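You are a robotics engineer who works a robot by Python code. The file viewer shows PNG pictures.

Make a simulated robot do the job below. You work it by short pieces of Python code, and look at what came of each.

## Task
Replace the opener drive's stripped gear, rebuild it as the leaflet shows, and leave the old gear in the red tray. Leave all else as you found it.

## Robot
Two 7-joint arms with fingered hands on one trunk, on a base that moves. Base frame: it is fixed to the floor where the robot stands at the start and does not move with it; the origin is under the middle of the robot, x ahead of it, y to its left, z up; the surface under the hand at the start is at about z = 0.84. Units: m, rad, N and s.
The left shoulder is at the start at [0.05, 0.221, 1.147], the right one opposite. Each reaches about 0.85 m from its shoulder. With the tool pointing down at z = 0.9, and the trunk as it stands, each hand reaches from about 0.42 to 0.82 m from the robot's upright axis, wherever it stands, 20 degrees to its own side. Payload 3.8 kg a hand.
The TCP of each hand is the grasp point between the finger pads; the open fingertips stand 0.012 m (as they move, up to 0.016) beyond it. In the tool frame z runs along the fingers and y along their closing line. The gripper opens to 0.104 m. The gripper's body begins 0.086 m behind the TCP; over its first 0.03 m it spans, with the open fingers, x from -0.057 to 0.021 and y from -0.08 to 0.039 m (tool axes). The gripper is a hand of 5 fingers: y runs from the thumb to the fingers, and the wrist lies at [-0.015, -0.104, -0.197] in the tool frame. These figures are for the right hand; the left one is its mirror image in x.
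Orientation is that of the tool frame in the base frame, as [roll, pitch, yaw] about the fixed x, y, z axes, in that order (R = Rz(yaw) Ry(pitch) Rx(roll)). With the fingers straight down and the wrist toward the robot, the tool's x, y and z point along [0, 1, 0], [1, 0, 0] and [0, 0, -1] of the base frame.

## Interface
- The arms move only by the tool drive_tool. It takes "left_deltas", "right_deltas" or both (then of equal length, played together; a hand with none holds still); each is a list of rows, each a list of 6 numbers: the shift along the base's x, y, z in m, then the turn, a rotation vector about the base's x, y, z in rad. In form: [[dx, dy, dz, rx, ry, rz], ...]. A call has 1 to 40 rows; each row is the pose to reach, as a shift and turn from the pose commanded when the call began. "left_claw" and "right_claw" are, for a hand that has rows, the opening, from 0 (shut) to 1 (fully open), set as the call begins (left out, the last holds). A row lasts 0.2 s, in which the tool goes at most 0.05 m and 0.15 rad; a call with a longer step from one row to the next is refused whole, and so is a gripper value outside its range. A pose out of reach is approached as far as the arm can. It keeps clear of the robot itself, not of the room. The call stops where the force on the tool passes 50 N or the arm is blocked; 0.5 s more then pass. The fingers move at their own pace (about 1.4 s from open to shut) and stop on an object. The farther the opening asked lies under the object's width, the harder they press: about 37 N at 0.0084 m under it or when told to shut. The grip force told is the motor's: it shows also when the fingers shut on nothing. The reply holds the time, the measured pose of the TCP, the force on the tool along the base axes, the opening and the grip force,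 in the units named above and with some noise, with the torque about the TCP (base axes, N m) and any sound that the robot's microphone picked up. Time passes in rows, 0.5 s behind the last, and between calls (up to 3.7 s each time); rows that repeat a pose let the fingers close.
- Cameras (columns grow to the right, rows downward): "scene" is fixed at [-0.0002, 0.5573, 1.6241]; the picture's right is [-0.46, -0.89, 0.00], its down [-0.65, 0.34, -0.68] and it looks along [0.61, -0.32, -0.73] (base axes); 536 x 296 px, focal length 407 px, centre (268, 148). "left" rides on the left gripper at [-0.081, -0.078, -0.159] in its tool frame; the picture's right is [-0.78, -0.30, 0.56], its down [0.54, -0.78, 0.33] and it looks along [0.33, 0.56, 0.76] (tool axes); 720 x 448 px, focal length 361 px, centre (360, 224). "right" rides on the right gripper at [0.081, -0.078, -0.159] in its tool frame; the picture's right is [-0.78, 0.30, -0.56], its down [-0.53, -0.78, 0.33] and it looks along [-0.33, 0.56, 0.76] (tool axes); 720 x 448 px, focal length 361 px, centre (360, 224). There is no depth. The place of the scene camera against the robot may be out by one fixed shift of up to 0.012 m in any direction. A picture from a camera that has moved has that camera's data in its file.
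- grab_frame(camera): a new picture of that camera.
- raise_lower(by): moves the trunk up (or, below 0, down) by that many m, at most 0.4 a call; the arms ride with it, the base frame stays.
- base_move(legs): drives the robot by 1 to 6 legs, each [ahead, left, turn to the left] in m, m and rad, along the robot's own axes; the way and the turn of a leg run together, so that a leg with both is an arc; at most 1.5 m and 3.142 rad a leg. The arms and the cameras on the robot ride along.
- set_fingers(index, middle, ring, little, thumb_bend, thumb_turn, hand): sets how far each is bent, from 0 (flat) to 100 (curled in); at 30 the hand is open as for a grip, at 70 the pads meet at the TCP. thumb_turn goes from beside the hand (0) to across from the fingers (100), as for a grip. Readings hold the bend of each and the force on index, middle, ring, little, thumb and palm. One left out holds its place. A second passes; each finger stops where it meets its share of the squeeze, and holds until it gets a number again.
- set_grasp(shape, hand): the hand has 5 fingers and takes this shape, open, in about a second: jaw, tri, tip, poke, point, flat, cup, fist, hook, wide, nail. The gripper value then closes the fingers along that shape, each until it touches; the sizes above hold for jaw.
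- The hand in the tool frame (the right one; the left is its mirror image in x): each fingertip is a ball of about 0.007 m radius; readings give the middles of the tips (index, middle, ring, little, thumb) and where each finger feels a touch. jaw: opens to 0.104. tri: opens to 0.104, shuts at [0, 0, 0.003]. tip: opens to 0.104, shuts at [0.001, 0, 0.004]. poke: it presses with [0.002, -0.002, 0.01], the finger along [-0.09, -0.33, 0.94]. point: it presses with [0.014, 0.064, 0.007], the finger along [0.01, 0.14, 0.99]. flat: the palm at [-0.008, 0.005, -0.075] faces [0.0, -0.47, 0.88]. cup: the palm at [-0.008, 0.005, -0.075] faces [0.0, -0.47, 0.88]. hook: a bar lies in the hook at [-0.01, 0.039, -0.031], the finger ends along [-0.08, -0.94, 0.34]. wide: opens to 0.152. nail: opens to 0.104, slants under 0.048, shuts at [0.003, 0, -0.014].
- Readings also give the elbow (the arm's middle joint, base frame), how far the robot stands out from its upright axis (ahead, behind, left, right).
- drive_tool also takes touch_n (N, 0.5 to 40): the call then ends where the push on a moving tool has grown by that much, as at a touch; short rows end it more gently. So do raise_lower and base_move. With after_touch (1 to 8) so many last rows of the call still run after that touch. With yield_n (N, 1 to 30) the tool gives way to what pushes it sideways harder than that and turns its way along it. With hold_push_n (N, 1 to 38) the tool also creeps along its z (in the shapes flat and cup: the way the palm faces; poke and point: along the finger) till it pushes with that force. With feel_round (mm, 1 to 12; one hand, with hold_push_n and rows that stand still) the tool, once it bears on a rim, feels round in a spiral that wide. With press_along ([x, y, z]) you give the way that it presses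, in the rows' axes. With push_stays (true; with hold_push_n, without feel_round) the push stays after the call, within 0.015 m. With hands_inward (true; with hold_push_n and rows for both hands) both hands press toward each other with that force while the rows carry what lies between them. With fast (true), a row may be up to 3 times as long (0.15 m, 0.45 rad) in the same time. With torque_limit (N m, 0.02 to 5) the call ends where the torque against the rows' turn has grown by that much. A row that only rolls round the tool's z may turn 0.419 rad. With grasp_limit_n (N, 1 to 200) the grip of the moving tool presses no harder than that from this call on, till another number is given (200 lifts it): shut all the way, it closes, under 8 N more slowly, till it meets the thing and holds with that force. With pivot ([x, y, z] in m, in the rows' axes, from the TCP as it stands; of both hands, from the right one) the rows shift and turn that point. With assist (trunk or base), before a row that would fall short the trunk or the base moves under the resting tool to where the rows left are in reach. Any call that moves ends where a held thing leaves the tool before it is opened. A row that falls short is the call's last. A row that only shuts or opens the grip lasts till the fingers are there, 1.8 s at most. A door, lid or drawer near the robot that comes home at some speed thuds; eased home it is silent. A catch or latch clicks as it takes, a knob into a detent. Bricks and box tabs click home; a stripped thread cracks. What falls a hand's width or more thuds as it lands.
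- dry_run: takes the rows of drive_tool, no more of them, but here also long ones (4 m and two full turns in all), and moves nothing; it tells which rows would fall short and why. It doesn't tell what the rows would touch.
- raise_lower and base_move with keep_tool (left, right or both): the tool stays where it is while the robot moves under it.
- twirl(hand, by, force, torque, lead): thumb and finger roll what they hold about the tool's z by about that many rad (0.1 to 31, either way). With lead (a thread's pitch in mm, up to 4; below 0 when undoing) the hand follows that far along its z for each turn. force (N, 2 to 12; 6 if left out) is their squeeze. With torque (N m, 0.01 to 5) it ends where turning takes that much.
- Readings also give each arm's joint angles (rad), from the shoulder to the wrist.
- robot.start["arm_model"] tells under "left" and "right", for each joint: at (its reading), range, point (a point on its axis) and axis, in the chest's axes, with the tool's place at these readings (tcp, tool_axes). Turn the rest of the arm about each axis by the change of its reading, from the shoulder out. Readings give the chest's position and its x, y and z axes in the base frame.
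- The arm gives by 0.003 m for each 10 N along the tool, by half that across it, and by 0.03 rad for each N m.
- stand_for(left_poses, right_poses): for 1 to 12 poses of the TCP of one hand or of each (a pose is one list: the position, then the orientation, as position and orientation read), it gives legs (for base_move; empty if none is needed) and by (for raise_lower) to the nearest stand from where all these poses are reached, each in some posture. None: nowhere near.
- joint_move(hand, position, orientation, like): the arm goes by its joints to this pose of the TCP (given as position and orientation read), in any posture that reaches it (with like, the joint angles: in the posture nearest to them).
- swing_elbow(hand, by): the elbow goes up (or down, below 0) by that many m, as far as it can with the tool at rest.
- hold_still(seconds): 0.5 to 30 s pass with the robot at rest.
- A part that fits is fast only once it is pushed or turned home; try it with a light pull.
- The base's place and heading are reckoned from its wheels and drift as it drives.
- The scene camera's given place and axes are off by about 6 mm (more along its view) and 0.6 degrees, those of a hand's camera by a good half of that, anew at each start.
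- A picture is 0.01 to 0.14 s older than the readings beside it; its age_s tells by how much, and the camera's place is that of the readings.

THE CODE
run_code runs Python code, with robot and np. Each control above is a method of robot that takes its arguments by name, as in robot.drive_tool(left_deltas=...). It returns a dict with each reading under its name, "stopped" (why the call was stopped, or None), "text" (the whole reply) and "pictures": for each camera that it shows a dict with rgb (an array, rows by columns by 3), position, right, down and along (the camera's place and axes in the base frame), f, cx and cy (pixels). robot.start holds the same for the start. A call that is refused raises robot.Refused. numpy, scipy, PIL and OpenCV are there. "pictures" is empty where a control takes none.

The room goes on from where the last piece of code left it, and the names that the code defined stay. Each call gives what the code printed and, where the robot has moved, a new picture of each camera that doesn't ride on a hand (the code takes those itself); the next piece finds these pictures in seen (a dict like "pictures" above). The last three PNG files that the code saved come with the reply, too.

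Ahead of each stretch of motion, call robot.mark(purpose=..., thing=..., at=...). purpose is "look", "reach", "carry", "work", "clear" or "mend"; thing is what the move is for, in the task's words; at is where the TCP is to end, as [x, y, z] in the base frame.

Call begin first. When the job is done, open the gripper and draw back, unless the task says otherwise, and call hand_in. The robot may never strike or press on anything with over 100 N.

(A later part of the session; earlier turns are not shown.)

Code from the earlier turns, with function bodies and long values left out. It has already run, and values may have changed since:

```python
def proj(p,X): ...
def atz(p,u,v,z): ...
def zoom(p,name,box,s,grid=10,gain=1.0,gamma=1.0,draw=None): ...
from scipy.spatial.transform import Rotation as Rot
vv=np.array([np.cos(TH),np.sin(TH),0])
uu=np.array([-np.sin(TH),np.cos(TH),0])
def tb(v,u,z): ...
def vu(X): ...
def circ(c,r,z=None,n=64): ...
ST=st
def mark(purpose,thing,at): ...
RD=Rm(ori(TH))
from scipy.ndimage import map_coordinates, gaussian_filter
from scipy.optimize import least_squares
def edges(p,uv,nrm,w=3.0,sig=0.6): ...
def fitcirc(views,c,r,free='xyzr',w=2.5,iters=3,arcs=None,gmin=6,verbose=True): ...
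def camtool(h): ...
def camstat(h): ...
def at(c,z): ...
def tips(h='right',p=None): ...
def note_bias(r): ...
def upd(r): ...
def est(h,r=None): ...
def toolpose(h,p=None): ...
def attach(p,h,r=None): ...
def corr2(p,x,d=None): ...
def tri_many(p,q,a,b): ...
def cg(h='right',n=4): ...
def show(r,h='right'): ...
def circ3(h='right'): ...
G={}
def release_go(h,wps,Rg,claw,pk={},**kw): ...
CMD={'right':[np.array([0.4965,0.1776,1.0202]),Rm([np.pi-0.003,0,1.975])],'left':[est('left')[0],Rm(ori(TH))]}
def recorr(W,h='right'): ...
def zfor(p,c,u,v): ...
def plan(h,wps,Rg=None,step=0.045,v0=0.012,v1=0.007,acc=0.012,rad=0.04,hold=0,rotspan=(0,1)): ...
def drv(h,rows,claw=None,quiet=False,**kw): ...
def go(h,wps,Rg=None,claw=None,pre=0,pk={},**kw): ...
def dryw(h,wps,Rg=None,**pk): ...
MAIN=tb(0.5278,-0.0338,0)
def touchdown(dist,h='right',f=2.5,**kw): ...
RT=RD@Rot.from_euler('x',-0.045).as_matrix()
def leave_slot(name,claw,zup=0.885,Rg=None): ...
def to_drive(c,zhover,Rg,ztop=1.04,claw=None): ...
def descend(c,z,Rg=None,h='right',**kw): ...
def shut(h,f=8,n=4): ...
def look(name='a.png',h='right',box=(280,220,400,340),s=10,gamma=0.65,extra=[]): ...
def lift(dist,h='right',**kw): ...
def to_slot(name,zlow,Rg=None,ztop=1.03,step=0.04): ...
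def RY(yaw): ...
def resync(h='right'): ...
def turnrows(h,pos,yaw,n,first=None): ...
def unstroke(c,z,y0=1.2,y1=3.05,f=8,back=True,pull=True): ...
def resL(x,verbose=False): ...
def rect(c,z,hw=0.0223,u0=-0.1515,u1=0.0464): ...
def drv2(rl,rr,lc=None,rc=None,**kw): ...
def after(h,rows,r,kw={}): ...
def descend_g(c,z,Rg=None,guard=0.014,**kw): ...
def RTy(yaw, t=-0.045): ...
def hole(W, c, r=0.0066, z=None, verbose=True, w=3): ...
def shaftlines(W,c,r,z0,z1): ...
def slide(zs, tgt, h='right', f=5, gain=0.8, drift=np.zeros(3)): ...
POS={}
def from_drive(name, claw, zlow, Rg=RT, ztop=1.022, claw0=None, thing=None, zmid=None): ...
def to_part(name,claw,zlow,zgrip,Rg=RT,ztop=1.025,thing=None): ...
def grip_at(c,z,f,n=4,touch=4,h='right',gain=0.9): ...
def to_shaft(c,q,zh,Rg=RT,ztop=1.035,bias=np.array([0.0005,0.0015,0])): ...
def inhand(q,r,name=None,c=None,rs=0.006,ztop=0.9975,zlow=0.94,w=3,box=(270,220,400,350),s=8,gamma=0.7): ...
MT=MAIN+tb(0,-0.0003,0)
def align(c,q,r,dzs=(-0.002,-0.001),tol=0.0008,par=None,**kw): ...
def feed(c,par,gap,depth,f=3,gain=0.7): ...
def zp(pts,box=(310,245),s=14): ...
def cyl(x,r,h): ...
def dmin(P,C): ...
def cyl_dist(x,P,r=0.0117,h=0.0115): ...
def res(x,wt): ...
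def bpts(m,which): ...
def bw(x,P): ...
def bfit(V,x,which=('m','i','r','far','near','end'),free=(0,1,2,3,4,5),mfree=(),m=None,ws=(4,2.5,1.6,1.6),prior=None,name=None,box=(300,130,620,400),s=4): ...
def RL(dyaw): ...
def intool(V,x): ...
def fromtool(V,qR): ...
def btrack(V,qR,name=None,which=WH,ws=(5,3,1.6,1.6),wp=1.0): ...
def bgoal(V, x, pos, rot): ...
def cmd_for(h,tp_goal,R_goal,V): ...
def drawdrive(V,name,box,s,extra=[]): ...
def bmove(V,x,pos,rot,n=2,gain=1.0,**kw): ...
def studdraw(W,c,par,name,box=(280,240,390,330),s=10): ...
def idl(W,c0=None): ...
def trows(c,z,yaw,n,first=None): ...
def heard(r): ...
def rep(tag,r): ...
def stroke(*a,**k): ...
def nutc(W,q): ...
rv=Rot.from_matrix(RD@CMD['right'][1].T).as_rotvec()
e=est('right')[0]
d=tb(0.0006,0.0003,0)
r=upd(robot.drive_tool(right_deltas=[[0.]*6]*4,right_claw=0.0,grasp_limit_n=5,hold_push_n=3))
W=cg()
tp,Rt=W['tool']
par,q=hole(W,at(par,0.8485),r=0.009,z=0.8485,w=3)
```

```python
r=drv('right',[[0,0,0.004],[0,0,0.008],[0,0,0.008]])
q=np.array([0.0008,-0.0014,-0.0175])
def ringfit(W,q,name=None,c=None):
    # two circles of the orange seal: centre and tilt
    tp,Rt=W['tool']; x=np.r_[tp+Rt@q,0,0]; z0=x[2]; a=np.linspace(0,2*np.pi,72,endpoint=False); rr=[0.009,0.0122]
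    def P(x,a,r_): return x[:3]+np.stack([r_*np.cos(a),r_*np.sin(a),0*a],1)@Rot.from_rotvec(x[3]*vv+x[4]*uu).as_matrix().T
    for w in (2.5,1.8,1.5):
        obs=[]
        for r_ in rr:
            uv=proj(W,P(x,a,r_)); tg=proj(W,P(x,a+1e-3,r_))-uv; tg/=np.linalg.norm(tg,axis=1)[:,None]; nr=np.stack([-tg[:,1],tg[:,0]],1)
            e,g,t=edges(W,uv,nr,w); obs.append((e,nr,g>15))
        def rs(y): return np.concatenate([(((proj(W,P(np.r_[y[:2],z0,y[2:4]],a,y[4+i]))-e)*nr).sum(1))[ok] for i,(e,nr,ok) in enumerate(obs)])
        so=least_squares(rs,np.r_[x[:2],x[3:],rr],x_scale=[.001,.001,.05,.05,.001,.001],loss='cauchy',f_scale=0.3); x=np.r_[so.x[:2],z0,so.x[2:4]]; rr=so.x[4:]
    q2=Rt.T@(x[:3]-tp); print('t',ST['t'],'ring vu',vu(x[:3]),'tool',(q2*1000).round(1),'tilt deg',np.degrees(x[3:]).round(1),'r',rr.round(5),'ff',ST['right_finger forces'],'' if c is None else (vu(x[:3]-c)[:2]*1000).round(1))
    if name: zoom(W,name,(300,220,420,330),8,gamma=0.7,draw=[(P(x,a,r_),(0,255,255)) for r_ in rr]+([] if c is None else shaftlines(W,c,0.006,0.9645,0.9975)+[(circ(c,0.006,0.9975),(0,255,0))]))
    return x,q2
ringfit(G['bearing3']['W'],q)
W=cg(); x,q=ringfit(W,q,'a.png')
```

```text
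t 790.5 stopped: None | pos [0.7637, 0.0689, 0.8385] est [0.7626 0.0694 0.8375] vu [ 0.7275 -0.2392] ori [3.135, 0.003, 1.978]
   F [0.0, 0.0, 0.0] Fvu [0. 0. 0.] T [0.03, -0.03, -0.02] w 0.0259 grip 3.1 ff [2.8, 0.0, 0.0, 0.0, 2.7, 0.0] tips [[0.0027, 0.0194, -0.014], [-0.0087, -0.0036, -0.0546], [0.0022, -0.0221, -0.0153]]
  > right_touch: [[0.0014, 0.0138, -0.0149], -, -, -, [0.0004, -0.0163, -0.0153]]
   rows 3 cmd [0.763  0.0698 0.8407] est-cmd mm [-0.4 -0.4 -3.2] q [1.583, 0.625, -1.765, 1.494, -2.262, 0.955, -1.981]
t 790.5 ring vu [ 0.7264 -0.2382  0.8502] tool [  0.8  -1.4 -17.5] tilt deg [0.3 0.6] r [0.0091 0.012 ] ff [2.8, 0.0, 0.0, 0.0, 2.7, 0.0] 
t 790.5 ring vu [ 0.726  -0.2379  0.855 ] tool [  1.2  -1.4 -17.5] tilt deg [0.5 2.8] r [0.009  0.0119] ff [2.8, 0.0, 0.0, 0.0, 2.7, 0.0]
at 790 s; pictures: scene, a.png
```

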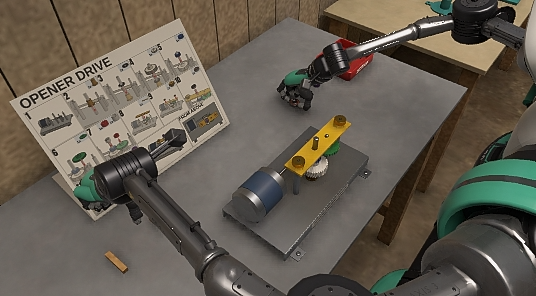

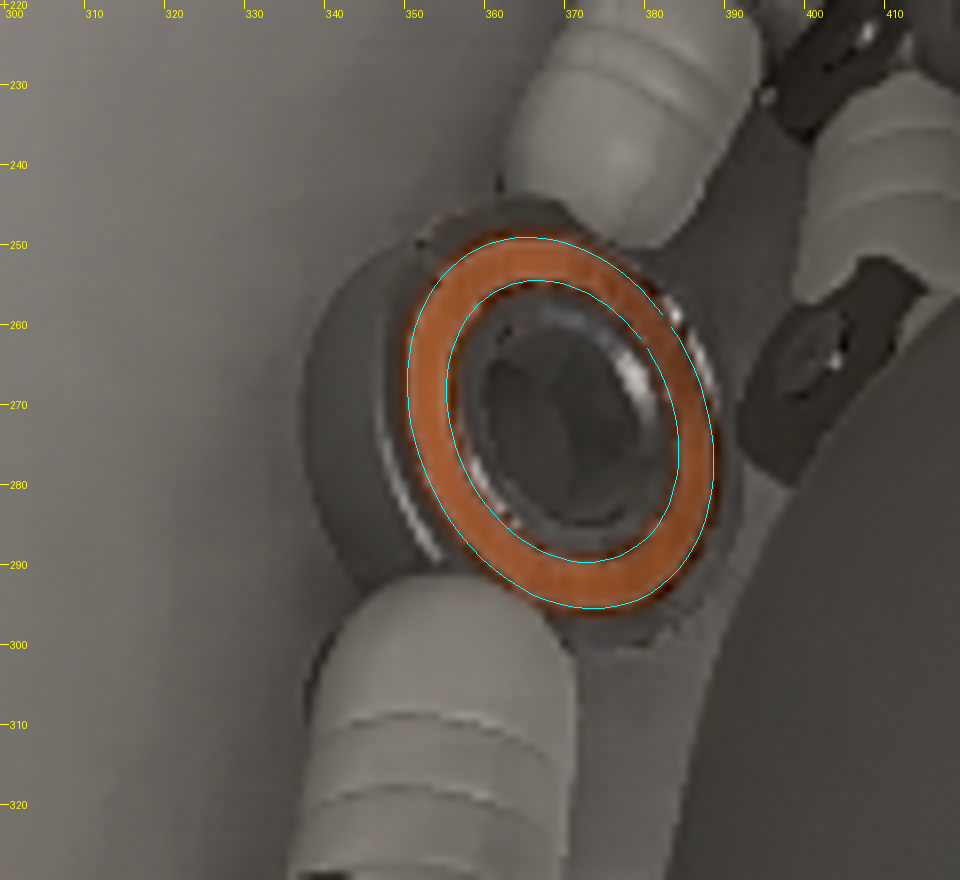

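```python
r=drv('right',[[0,0,0.003],[0,0,0.006],[0,0,0.009],[0,0,0.012]],quiet=True)
W=cg(); x,q1=ringfit(W,q,'a.png'); print(r['right_touch'],r['right_fingertips'],r['right_width'])
```

```text
t 791.6 ring vu [ 0.725  -0.2378  0.8674] tool [  1.3  -1.8 -17.5] tilt deg [1.  0.6] r [0.0089 0.012 ] ff [3.1, 0.0, 0.0, 0.0, 3.1, 0.1] 
[[0.0012, 0.0141, -0.0124], None, None, None, [0.0012, -0.0159, -0.0153]] [[0.0021, 0.0195, -0.0133], [-0.0101, -0.0044, -0.054], [-0.0253, -0.0051, -0.0608], [-0.0358, -0.0059, -0.0674], [0.0022, -0.0221, -0.0153]] 0.0247
at 792 s; pictures: scene, a.png
```

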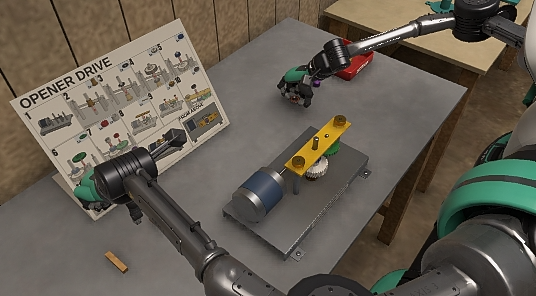

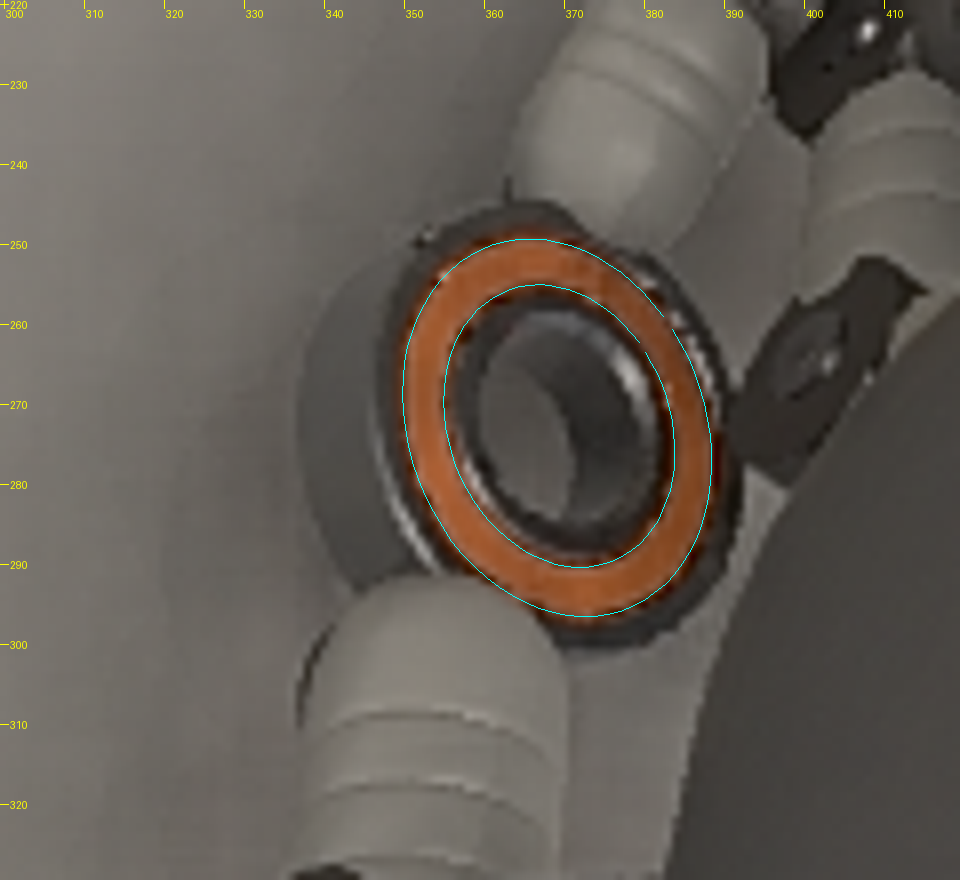

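```python
q=q1
mark('carry','bearing',at(MAIN,0.957))
p=CMD['right'][0]; tg=at(MT,0)-at(RD@q,0)+np.array([-0.0003,0.001,0])
wps=[at(p,0.92),at(tg+(p-tg)*0.5,1.012),at(tg,1.016),at(tg,0.9975)]
assert dryw('right',wps,RD)
r=go('right',wps,RD,pk=dict(step=0.032,rad=0.04,v0=0.008,acc=0.008,v1=0.005,hold=1),quiet=True); print(r['stopped'])
W=cg(); x,q=ringfit(W,q,'a.png',MT); print(r['right_touch'])
```

```text
None
t 795.3 ring vu [ 0.5268 -0.0326  1.0146] tool [  1.4  -1.8 -17.5] tilt deg [1.3 1.3] r [0.0089 0.0119] ff [3.0, 0.0, 0.0, 0.0, 2.8, 0.0] [-1.   1.5]
[[0.0016, 0.0142, -0.013], None, None, None, [0.001, -0.0158, -0.0156]]
at 795 s; pictures: scene, a.png
```

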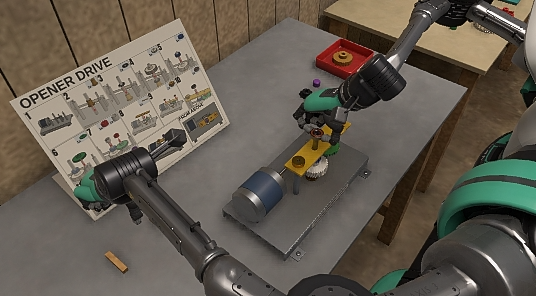

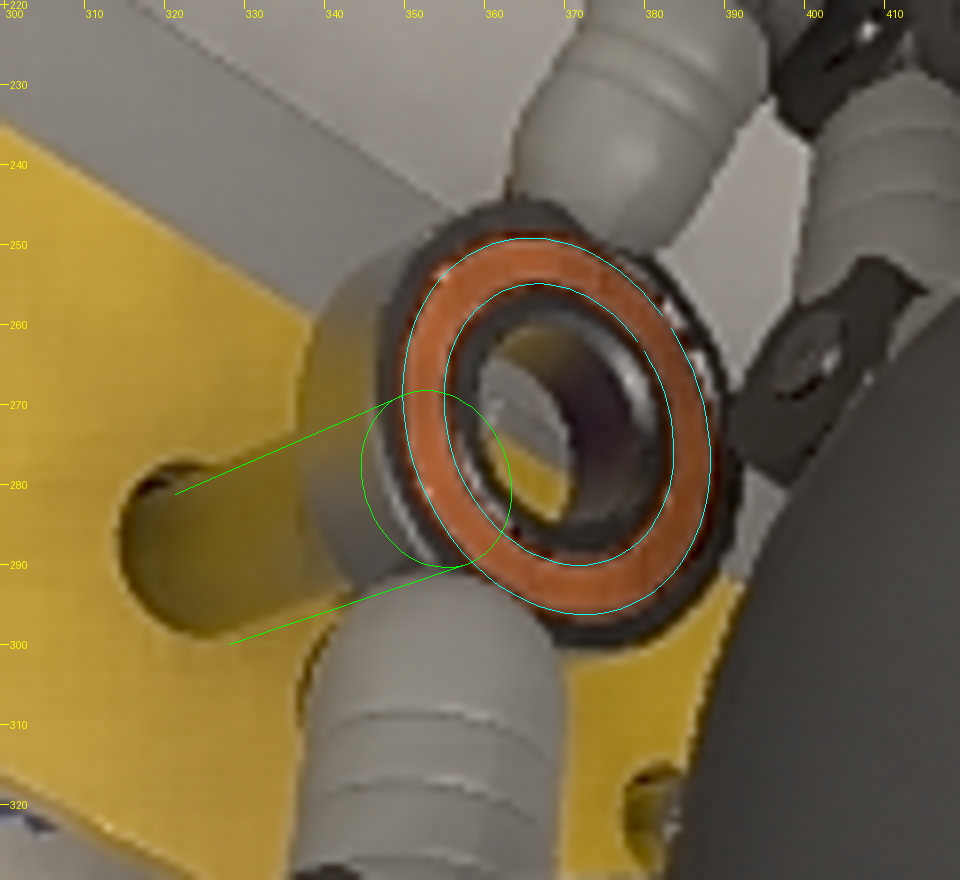

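```python
def shaftfit(W,c0,zs=(0.968,0.978),rs=0.006,zb=0.9645,rb=0.0065,verbose=True):
    # bridge hole (near rim) gives the place along the view, the shaft's outline gives it across
    hb=fitcirc([W],at(c0,zb),rb,free='xy',w=3,iters=4,arcs=[[(-100,100)]],verbose=False)[:3]
    d=W['position'][:2]-hb[:2]; d/=np.linalg.norm(d); n=np.array([-d[1],d[0],0]); offs=[]
    for s_ in (-1,1):
        P=np.array([at(hb,z)+s_*rs*n for z in np.linspace(zs[0],zs[1],10)]); uv=proj(W,P); dn=proj(W,P+0.001*n)-uv; sc=np.linalg.norm(dn,axis=1); nr=dn/sc[:,None]
        e,g,t=edges(W,uv,nr,2.5); offs.append(np.median(t/sc)*0.001)
    c=hb+n*np.mean(offs)
    if verbose: print('  hole',vu(hb),'side offs mm',np.round(np.array(offs)*1000,2),'shaft',vu(c))
    return at(c,0)
sh=shaftfit(W,MAIN)
e=at(x[:3]-sh,0); print((vu(e)*1000).round(1))
d=-e+[0,0,-0.003]
drv('right',[d,d],quiet=True)
W=cg(); sh=shaftfit(W,sh,zs=(0.967,0.975)); x,q=ringfit(W,q,'a.png',sh)
```

```text
hole [ 0.5289 -0.0328  0.9645] side offs mm [0.9  0.64] shaft [ 0.5284 -0.0334  0.9645]
[-1.6  0.9  0. ]
  hole [ 0.5287 -0.033   0.9645] side offs mm [0.23 0.69] shaft [ 0.5284 -0.0334  0.9645]
t 795.8 ring vu [ 0.5288 -0.0333  1.0112] tool [  1.4  -1.8 -17.5] tilt deg [1.3 1.2] r [0.0089 0.0119] ff [3.0, 0.0, 0.1, 0.0, 2.8, 0.1] [0.4 0. ]
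at 796 s; pictures: scene, a.png
```

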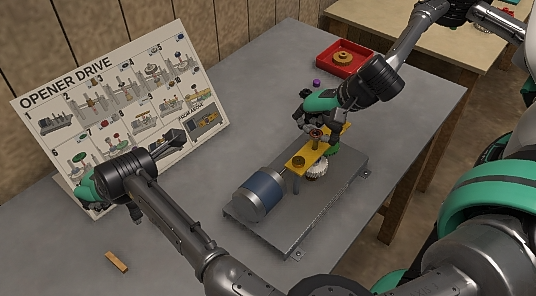

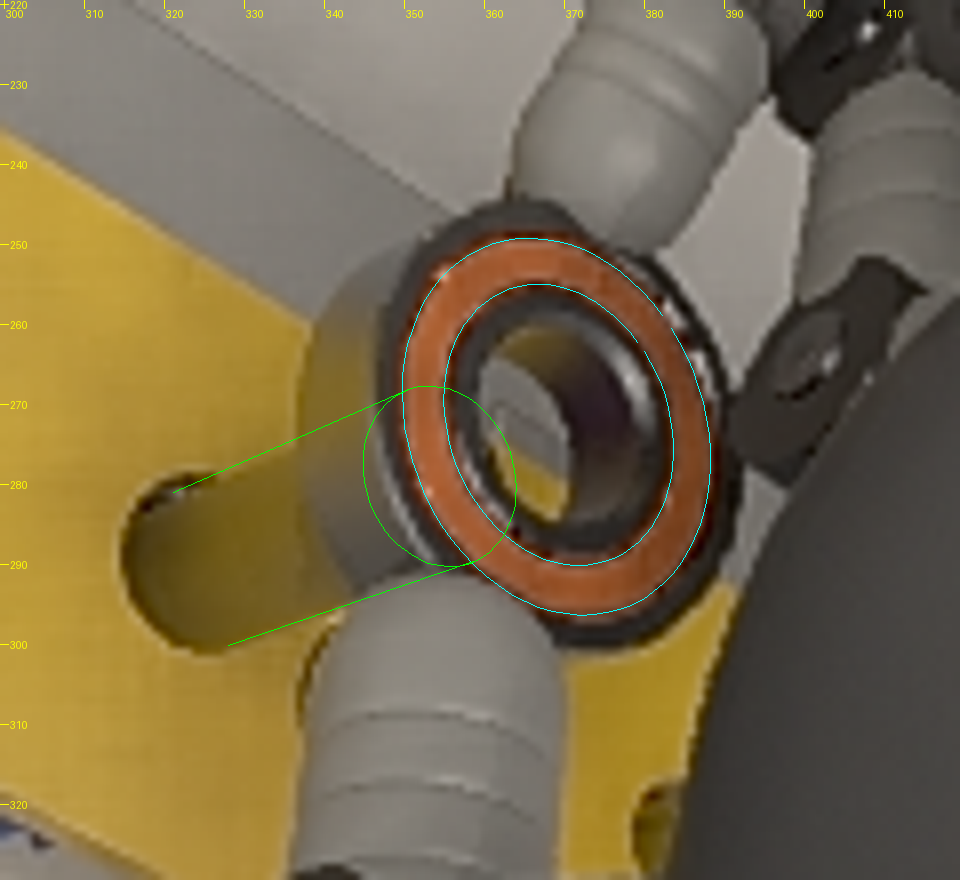

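```python
c=tb(-0.0002,0,0)
r=drv('right',[c+[0,0,-z] for z in (0.003,0.006,0.009,0.013,0.017)],touch_n=2.5)
W=cg(); x,q2=ringfit(W,q,'a.png',sh)
if not r['stopped'] and abs(x[3])<0.1 and abs(x[4])<0.1:
    e=est('right')[0]; dz=e[2]-0.953; cc=-at(x[:3]-sh,0)*0.4
    r=drv('right',[cc+[0,0,-dz*(i+1)/5] for i in range(5)],touch_n=3)
    W=look('b.png',box=(300,220,430,330),s=8,gamma=0.7)
```

```text
t 797.0 stopped: stopped in row 3 (right hand): the force on the tool changed by as much as was asked; the commanded pose now lies on the row's line, as far along as the tool got | pos [0.5004, 0.1786, 0.9892] est [0.5007 0.1789 0.9897] vu [ 0.5305 -0.0347] ori [-3.137, 0.0, 1.979]
   F [0.1, -0.5, -0.1] Fvu [-0.1 -0.5 -0.1] T [0.02, -0.04, -0.01] w 0.0246 grip 2.9 ff [3.0, 0.0, 0.1, 0.1, 2.9, 0.0] tips [[0.0021, 0.0195, -0.0133], [-0.0101, -0.0044, -0.054], [0.0021, -0.0206, -0.015]]
  > right_touch: [[0.0008, 0.0138, -0.0131], -, -, -, [0.0011, -0.016, -0.0142]]
  > stopped in row 3 (right hand): the force on the tool changed by as much as was asked; the commanded pose now lies on the row's line, as far along as the tool got
   rows 5 cmd [0.5015 0.1786 0.9897] est-cmd mm [-0.8  0.3  0. ] q [1.852, 0.258, -1.613, 1.951, -2.072, 1.595, -1.443]
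t 797.0 ring vu [ 0.529  -0.0338  1.0072] tool [  0.9  -1.6 -17.5] tilt deg [1. 4.] r [0.0096 0.0124] ff [3.0, 0.0, 0.1, 0.1, 2.9, 0.0] [ 0.6 -0.4]
at 797 s; pictures: scene, a.png
```

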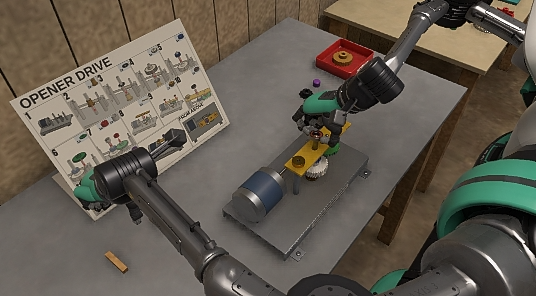

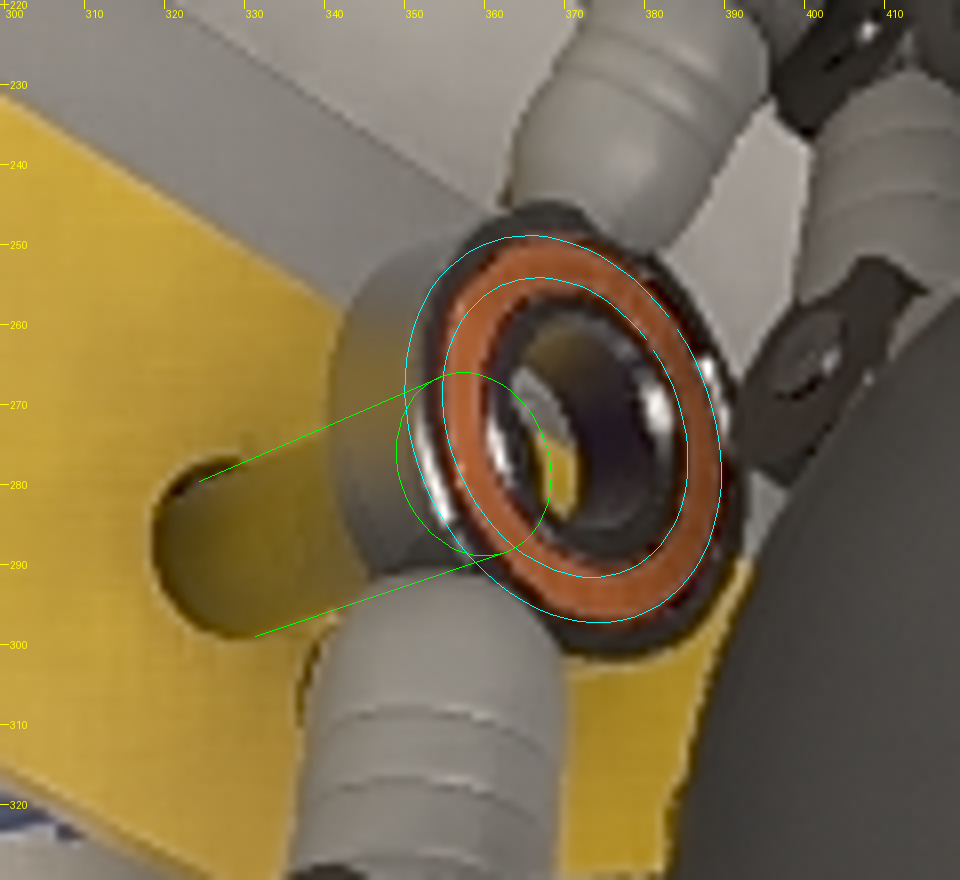

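```python
def ringfit2(W,x0,name=None,c=None,rr=(0.00895,0.01192)):
    # orange ring by colour: fit centre (depth held) and tilt
    a=np.asarray(W['rgb'],float); o=(a[...,0]-a[...,2])/(a.sum(-1)+30); from scipy.ndimage import map_coordinates
    ang=np.linspace(0,2*np.pi,120,endpoint=False)
    og=(a[...,0]-a[...,1])
    def P(x,r_): return x[:3]+np.stack([r_*np.cos(ang),r_*np.sin(ang),0*ang],1)@Rot.from_rotvec(x[3]*vv+x[4]*uu).as_matrix().T
    def sm(im,uv): return map_coordinates(im,[uv[:,1],uv[:,0]],order=1)
    from scipy.optimize import minimize
    x=np.array(x0,float)
    for sg in (1.5,0.6):
        im=gaussian_filter(np.clip(og,0,70),sg)
        def f(y):
            xx=np.r_[y[:2]/1000,x0[2],np.radians(y[2:]*3)]
            return -(sm(im,proj(W,P(xx,rr[0]+0.0005)))+sm(im,proj(W,P(xx,rr[1]-0.0005)))-sm(im,proj(W,P(xx,rr[0]-0.0005)))-sm(im,proj(W,P(xx,rr[1]+0.0005)))).mean()
        so=minimize(f,np.r_[x[:2]*1000,np.degrees(x[3:])/3],method='Nelder-Mead',options=dict(initial_simplex=np.r_[x[:2]*1000,np.degrees(x[3:])/3]+np.r_[np.zeros((1,4)),np.eye(4)*0.7],xatol=0.01))
        x=np.r_[so.x[:2]/1000,x0[2],np.radians(so.x[2:]*3)]
    n=Rot.from_rotvec(x[3]*vv+x[4]*uu).as_matrix()[:,2]; b=x[:3]-0.009*n
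    print('top',vu(x[:3]),'tilt',np.degrees(x[3:]).round(1),'bottom',vu(b),'' if c is None else ('bottom-shaft',(vu(b-c)[:2]*1000).round(1)))
    if name: zoom(W,name,(330,235,400,310),13,gamma=0.7,draw=[(P(x,r_),(0,255,255)) for r_ in rr]+[(P(np.r_[b,x[3:]],0.0064),(255,255,0)),(P(np.r_[b,x[3:]],0.0143),(255,255,0))]+([] if c is None else [(circ(c,0.0045,0.9975),(0,255,0)),(circ(c,0.006,0.996),(0,255,0))]))
    return x,b
W=cg('right',8); sh=shaftfit(W,sh,zs=(0.967,0.975))
x,b=ringfit2(W,np.r_[x[:3]+tb(0,-0.001,0),0.17,0],'a.png',sh)
```

```text
hole [ 0.5291 -0.0332  0.9645] side offs mm [0.4  0.54] shaft [ 0.5288 -0.0335  0.9645]
top [ 0.5295 -0.0351  1.0072] tilt [6.8 3.9] bottom [ 0.5289 -0.034   0.9983] ('bottom-shaft', array([ 0.1, -0.4]))
at 797 s; pictures: a.png
```

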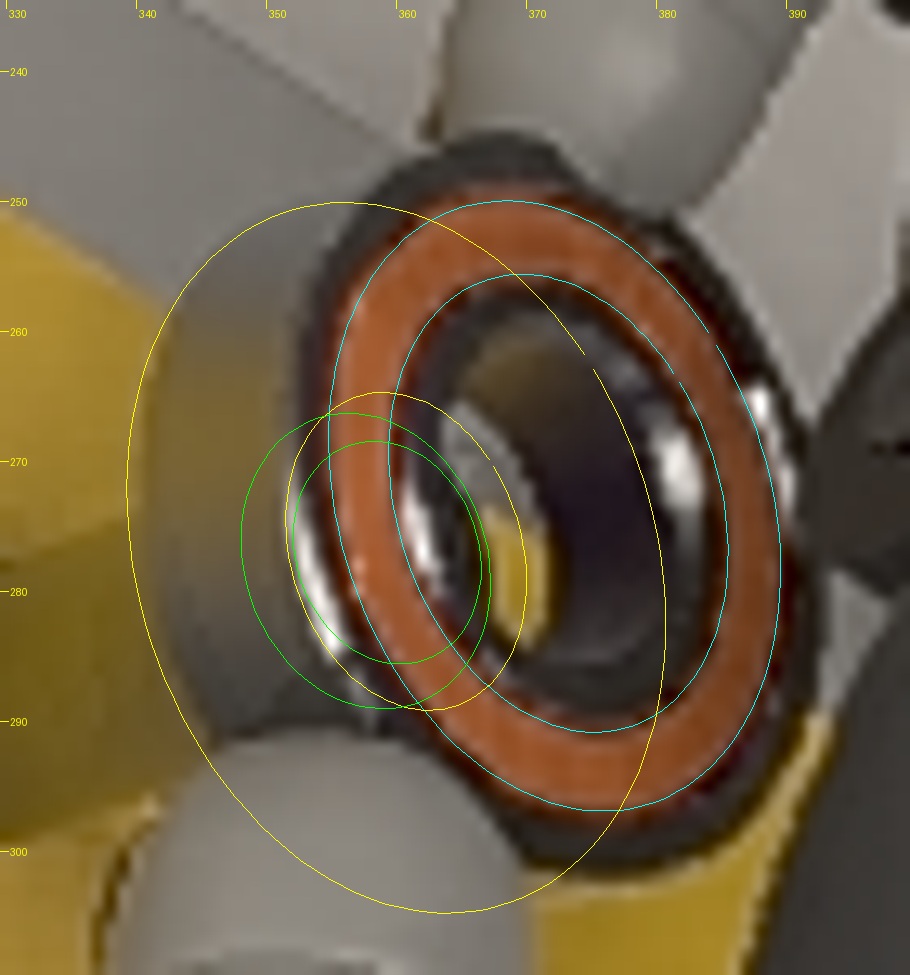

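```python
d=tb(-0.0014,0.0017,0.0004)
drv('right',[d,d],quiet=True)
W=cg('right',8); sh=shaftfit(W,sh,zs=(0.967,0.975)); tp,Rt=W['tool']
x,b=ringfit2(W,np.r_[tp+Rt@np.array([0.0,-0.0005,-0.0158]),x[3:]],'a.png',sh); print(vu(tp),ST['right_force'],ST['right_finger forces'])
```

```text
hole [ 0.5281 -0.033   0.9645] side offs mm [0.52 0.43] shaft [ 0.5278 -0.0334  0.9645]
top [ 0.528  -0.0336  1.0059] tilt [6.2 3.2] bottom [ 0.5275 -0.0326  0.997 ] ('bottom-shaft', array([-0.3,  0.8]))
[ 0.5281 -0.0322  0.9901] [0.0, -0.5, -0.6] [3.0, 0.0, 0.1, 0.1, 2.9, 0.0]
at 798 s; pictures: scene, a.png
```

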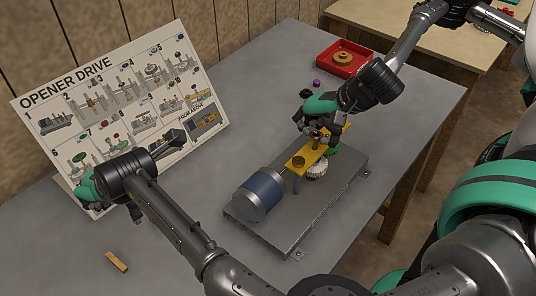

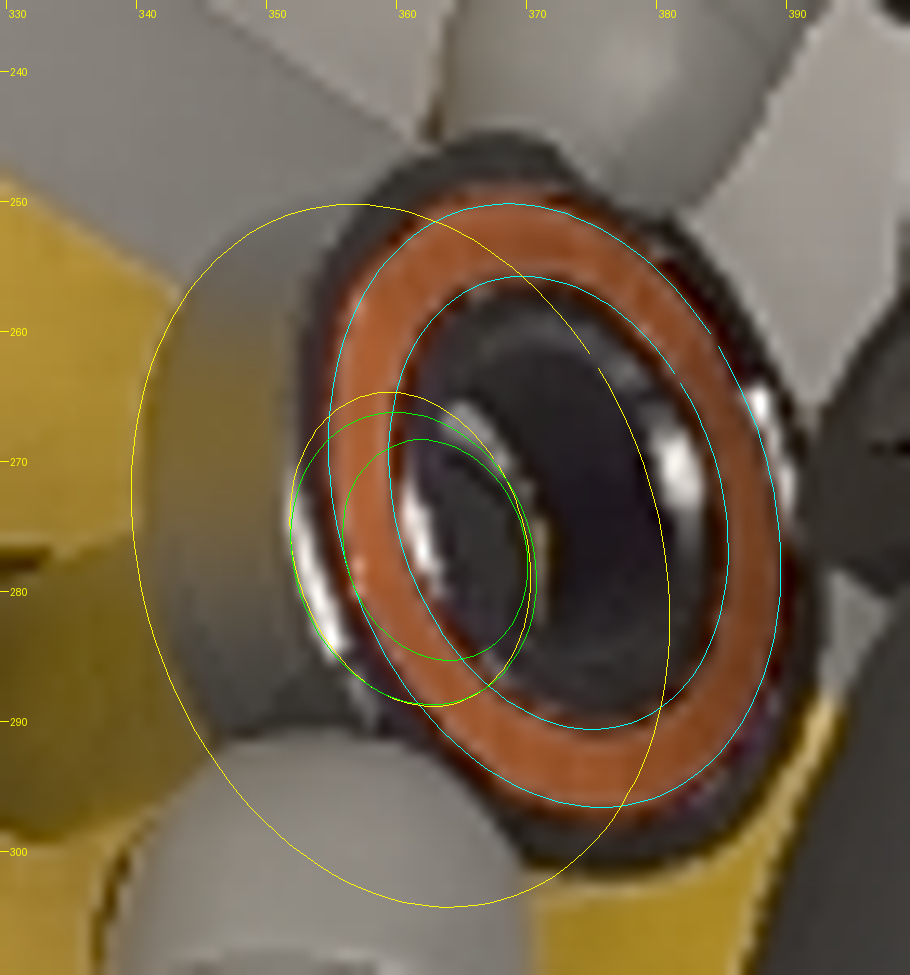

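```python
c=tb(-0.0001,-0.0003,0)
r=drv('right',[c+[0,0,-z] for z in (0.002,0.004,0.007,0.011)],touch_n=2.5)
W=cg('right',6); tp,Rt=W['tool']
x,b=ringfit2(W,np.r_[tp+Rt@np.array([0.0005,-0.0005,-0.0158]),x[3:]*0.5],'a.png',sh)
```

```text
t 799.0 stopped: stopped in row 4 (right hand): the force on the tool changed by as much as was asked; the commanded pose now lies on the row's line, as far along as the tool got | pos [0.4983, 0.1793, 0.9838] est [0.4977 0.1795 0.9844] vu [ 0.528  -0.0329] ori [-3.137, 0.0, 1.979]
   F [0.3, 1.5, -1.2] Fvu [ 0.9  1.3 -1.2] T [-0.04, 0.0, -0.01] w 0.0248 grip 2.9 ff [3.0, 0.1, 0.1, 0.0, 2.2, 0.0] tips [[0.0021, 0.0195, -0.0133], [-0.0094, -0.0043, -0.0534], [0.0022, -0.0226, -0.0141]]
  > right_touch: [[0.0011, 0.0137, -0.0138], -, -, -, [-0.0006, -0.0158, -0.0138]]
  > stopped in row 4 (right hand): the force on the tool changed by as much as was asked; the commanded pose now lies on the row's line, as far along as the tool got
   rows 4 cmd [0.4995 0.1793 0.9844] est-cmd mm [-1.9  0.2  0. ] q [1.845, 0.253, -1.621, 1.955, -2.08, 1.592, -1.433]
top [ 0.5274 -0.0336  1.0002] tilt [6.1 2. ] bottom [ 0.5271 -0.0327  0.9913] ('bottom-shaft', array([-0.7,  0.7]))
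at 799 s; pictures: scene, a.png
```

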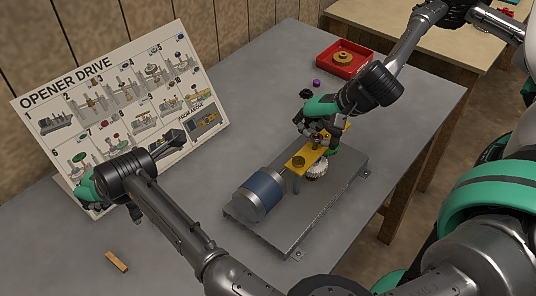

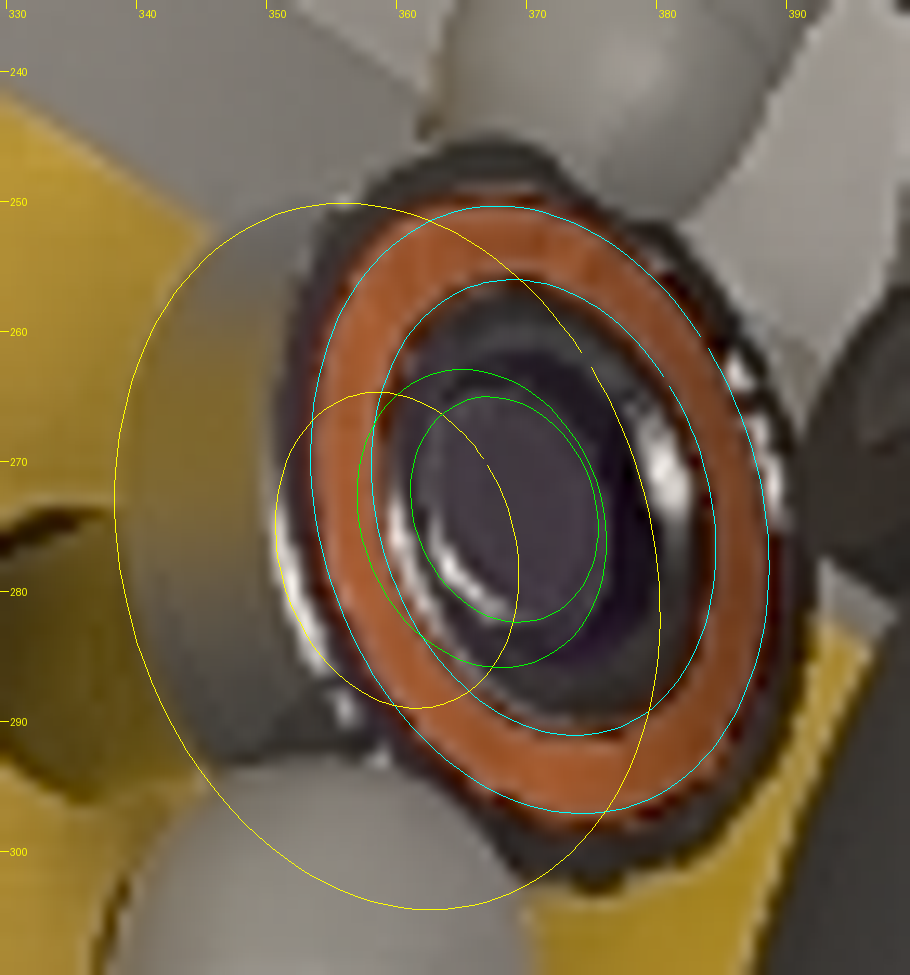

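```python
rv=-np.radians(5.0)*vv-np.radians(1.0)*uu
piv=np.array([0,0,0.012]); dT=piv-Rot.from_rotvec(rv).apply(piv)
rows=[np.r_[dT*0.5,rv*0.5],np.r_[dT+[0,0,-0.001],rv],np.r_[dT+[0,0,-0.004],rv],np.r_[dT+[0,0,-0.009],rv]]
r=drv('right',rows,touch_n=3.5)
if r['stopped']: resync('right')
W=cg('right',6); tp,Rt=W['tool']
x,b=ringfit2(W,np.r_[tp+Rt@np.array([0.0005,-0.0008,-0.0158]),0.02,0.02],'a.png',sh)
if not r['stopped'] and abs(x[3])<0.07:
    dz=tp[2]-0.9535; cc=-at(x[:3]-sh,0)*0.4
    r=drv('right',[cc+[0,0,-dz*(i+1)/5] for i in range(5)],touch_n=3.5)
    W=look('b.png',box=(300,220,430,330),s=8,gamma=0.7)
```

```text
t 800.2 stopped: None | pos [0.499, 0.18, 0.9748] est [0.4987 0.1799 0.974 ] vu [ 0.5292 -0.033 ] ori [3.13, 0.088, 1.98]
   F [0.8, -0.9, -0.3] Fvu [ 0.4 -1.1 -0.3] T [0.0, -0.02, -0.02] w 0.0247 grip 2.7 ff [2.5, 0.1, 0.1, 0.0, 2.2, 0.0] tips [[0.0016, 0.0181, -0.0143], [-0.0094, -0.0043, -0.0534], [0.0022, -0.0226, -0.0141]]
  > right_touch: [[0.0003, 0.0134, -0.0132], -, -, -, [0.0004, -0.016, -0.0138]]
   rows 4 cmd [0.5001 0.1784 0.9755] est-cmd mm [-1.4  1.5 -1.4] q [1.857, 0.188, -1.662, 1.909, -2.084, 1.637, -1.449]
top [ 0.5285 -0.0334  0.9897] tilt [-2.2 -0.2] bottom [ 0.5285 -0.0338  0.9807] ('bottom-shaft', array([ 0.7, -0.4]))
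t 801.4 stopped: stopped in row 3 (right hand): the force on the tool changed by as much as was asked; the commanded pose now lies on the row's line, as far along as the tool got | pos [0.4988, 0.1779, 0.969] est [0.4986 0.1791 0.9687] vu [ 0.5287 -0.0337] ori [3.13, 0.086, 1.98]
   F [-1.0, 0.0, 0.4] Fvu [-0.9  0.4  0.4] T [0.0, 0.02, 0.0] w 0.0253 grip 3.1 ff [3.1, 1.5, 0.0, 0.1, 3.6, 0.0] tips [[0.0016, 0.0181, -0.0143], [-0.0088, -0.0034, -0.0542], [0.0024, -0.0225, -0.0149]]
  > right_touch: [[0.0004, 0.0132, -0.0144], [-0.0064, 0.0009, -0.0285], -, -, [0.0007, -0.0163, -0.0152]]
  > stopped in row 3 (right hand): the force on the tool changed by as much as was asked; the commanded pose now lies on the row's line, as far along as the tool got
   rows 5 cmd [0.4999 0.1783 0.9687] est-cmd mm [-1.3  0.7  0. ] q [1.85, 0.19, -1.672, 1.913, -2.094, 1.63, -1.443]
at 801 s; pictures: scene, a.png, b.png
```

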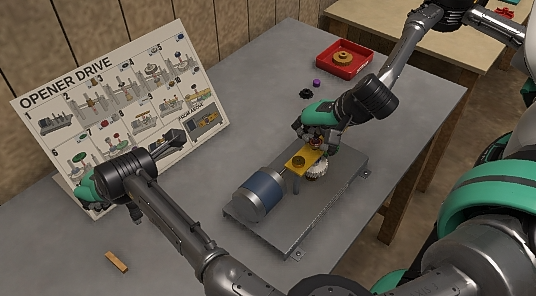

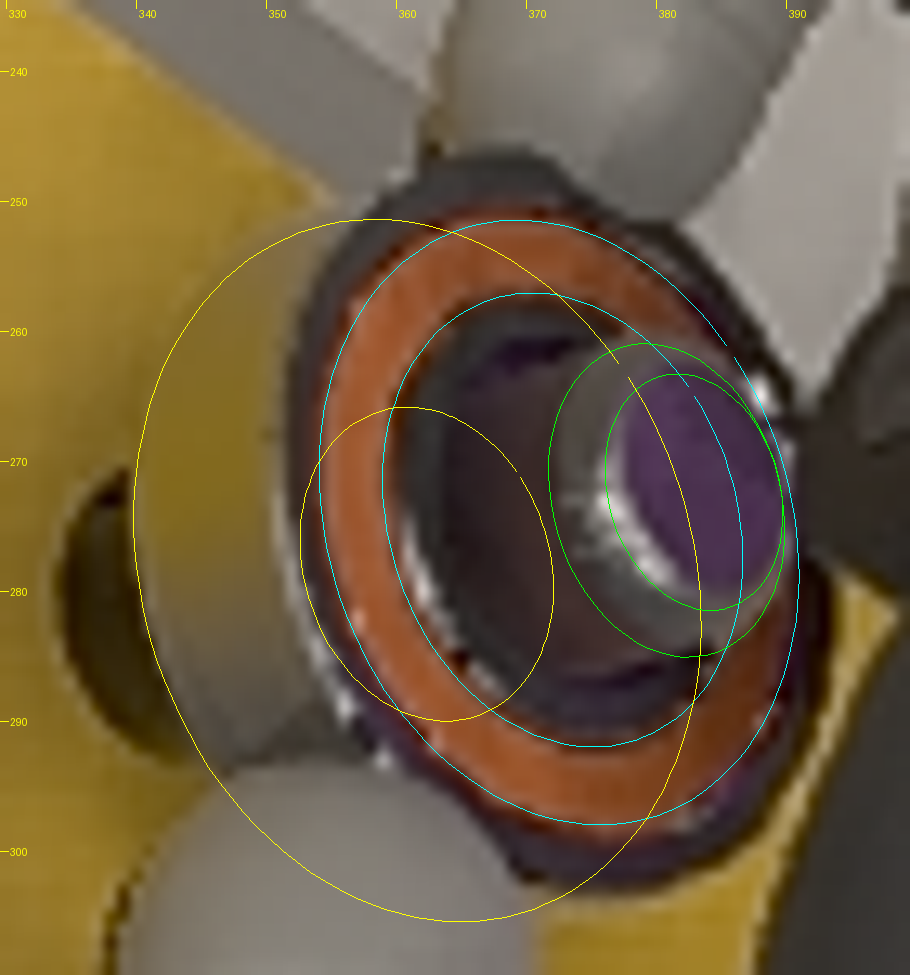

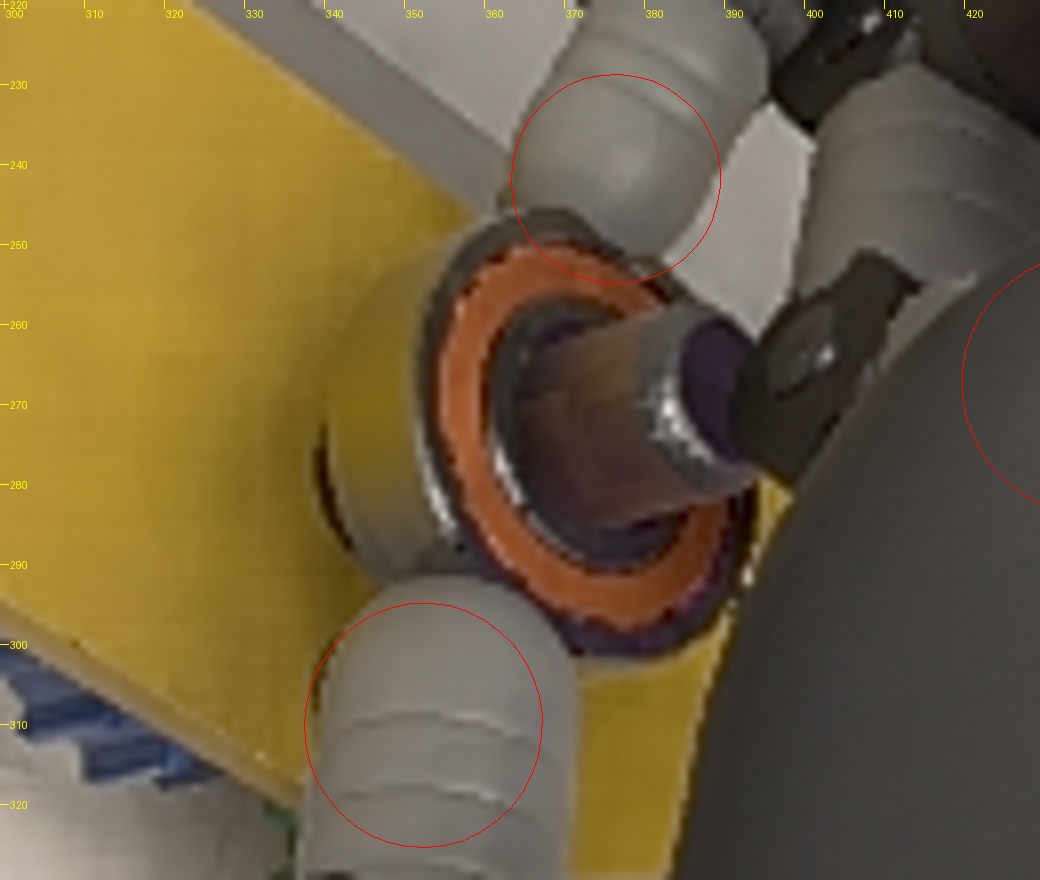

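```python
p=CMD['right'][0]
mark('clear','bearing',at(p,1.02))
r=drv('right',[[0,0,0.001]]*2,claw=0.38,quiet=True); print(heard(r))
r=go('right',[at(p,1.012)],RD,pk=dict(v0=0.006,step=0.02,v1=0.012,rotspan=(0.3,1)),quiet=True); print(r['stopped'],heard(r))
W=cg(); Wb=W
zoom(W,'a.png',(280,230,390,340),8,gamma=0.7,draw=[(circ(MAIN,0.012,0.9735),(0,255,255)),(circ(MAIN,0.0145,0.9645),(0,255,0)),(circ(MAIN,0.0045,0.9975),(0,255,0))])
```

```text
[]
None []
at 804 s; pictures: scene, a.png
```

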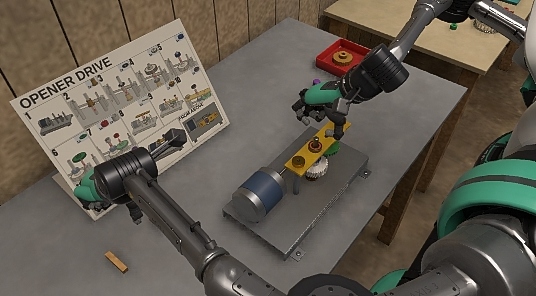

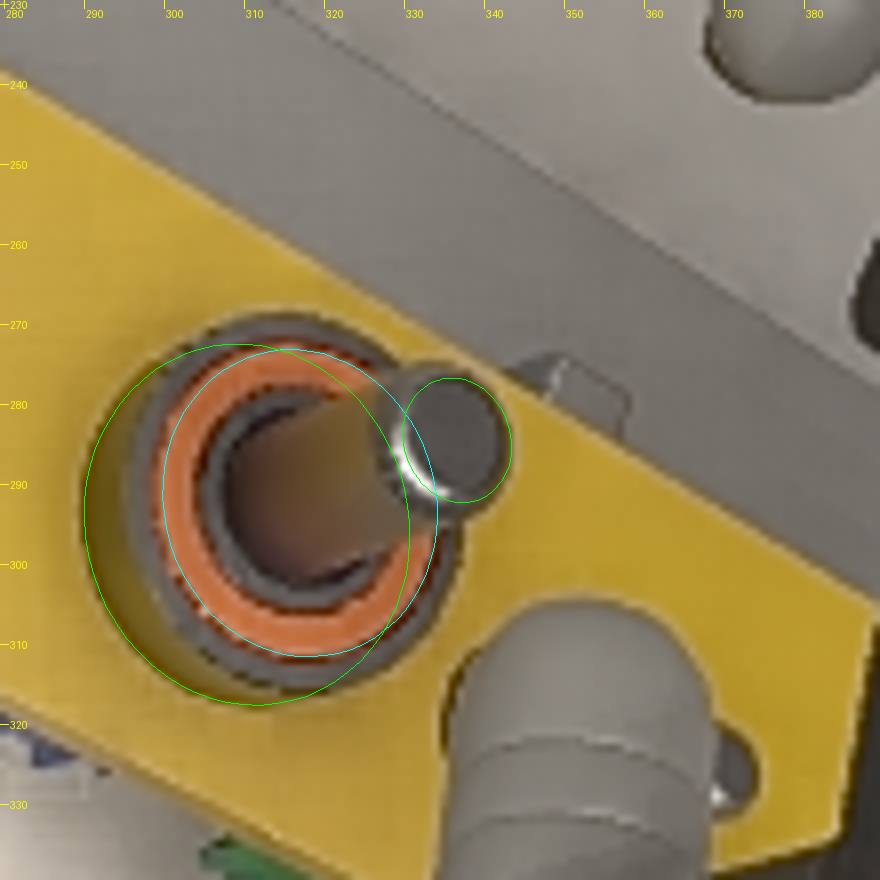

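```python
c=POS['sprocket']; p=CMD['right'][0]
mark('reach','sprocket',at(c,0.855))
wps=[at(p+(c-p)*0.5,1.015),at(c,0.94),at(c,0.895)]
assert dryw('right',wps,RT)
go('right',wps,RT,pk=dict(step=0.045,rad=0.04,v0=0.02,v1=0.012),quiet=True)
r=upd(robot.set_grasp(shape='tri',hand='right'))
W=cg(); par,q=hole(W,at(c,0.853),r=0.0066,z=0.853,w=3)
e=est('right')[0]; d=at(par[:3]+tb(0.0008,0,0),0.868)-e
r=drv('right',[d*0.3,d*0.6,d*0.85,d,d],claw=0.37)
W=cg(); par,q=hole(W,par[:3],r=0.0066,z=0.853,w=3)
zoom(W,'a.png',(290,230,400,340),9,gamma=0.5,draw=[(circ(par[:3],par[3]),(255,0,0)),(circ(par[:3],0.0127,0.853),(0,255,0)),(circ(par[:3],0.0127,0.844),(0,255,255)),(circ(par[:3],0.019,0.844),(0,255,255)),(circ(par[:3],0.019,0.840),(255,255,0))])
```

```text
hole vu [ 0.7292 -0.302   0.853 ] r 0.00634 tool [-1.4  0.3 43.9] px [318.2 293.7]
t 811.7 stopped: None | pos [0.7912, 0.0118, 0.8672] est [0.7904 0.0124 0.8683] vu [ 0.7303 -0.3025] ori [3.104, 0.001, 1.983]
   F [-0.5, 0.3, 0.5] Fvu [-0.3  0.5  0.5] T [0.01, 0.03, 0.01] w 0.0415 grip 2.4 ff [0.1, 0.1, 0.0, 0.0, 0.0, 0.0] tips [[0.0088, 0.0277, 0.0039], [-0.0083, 0.0268, 0.0045], [-0.0001, -0.0287, 0.0029]]
   rows 5 cmd [0.7917 0.0126 0.8662] est-cmd mm [-1.3 -0.2  2.1] q [1.595, 0.803, -1.705, 1.573, -2.232, 0.929, -2.108]
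hole vu [ 0.7295 -0.3011  0.853 ] r 0.00661 tool [ 1.4 -1.4 15.2] px [336.7 284.8]
at 812 s; pictures: scene, a.png
```

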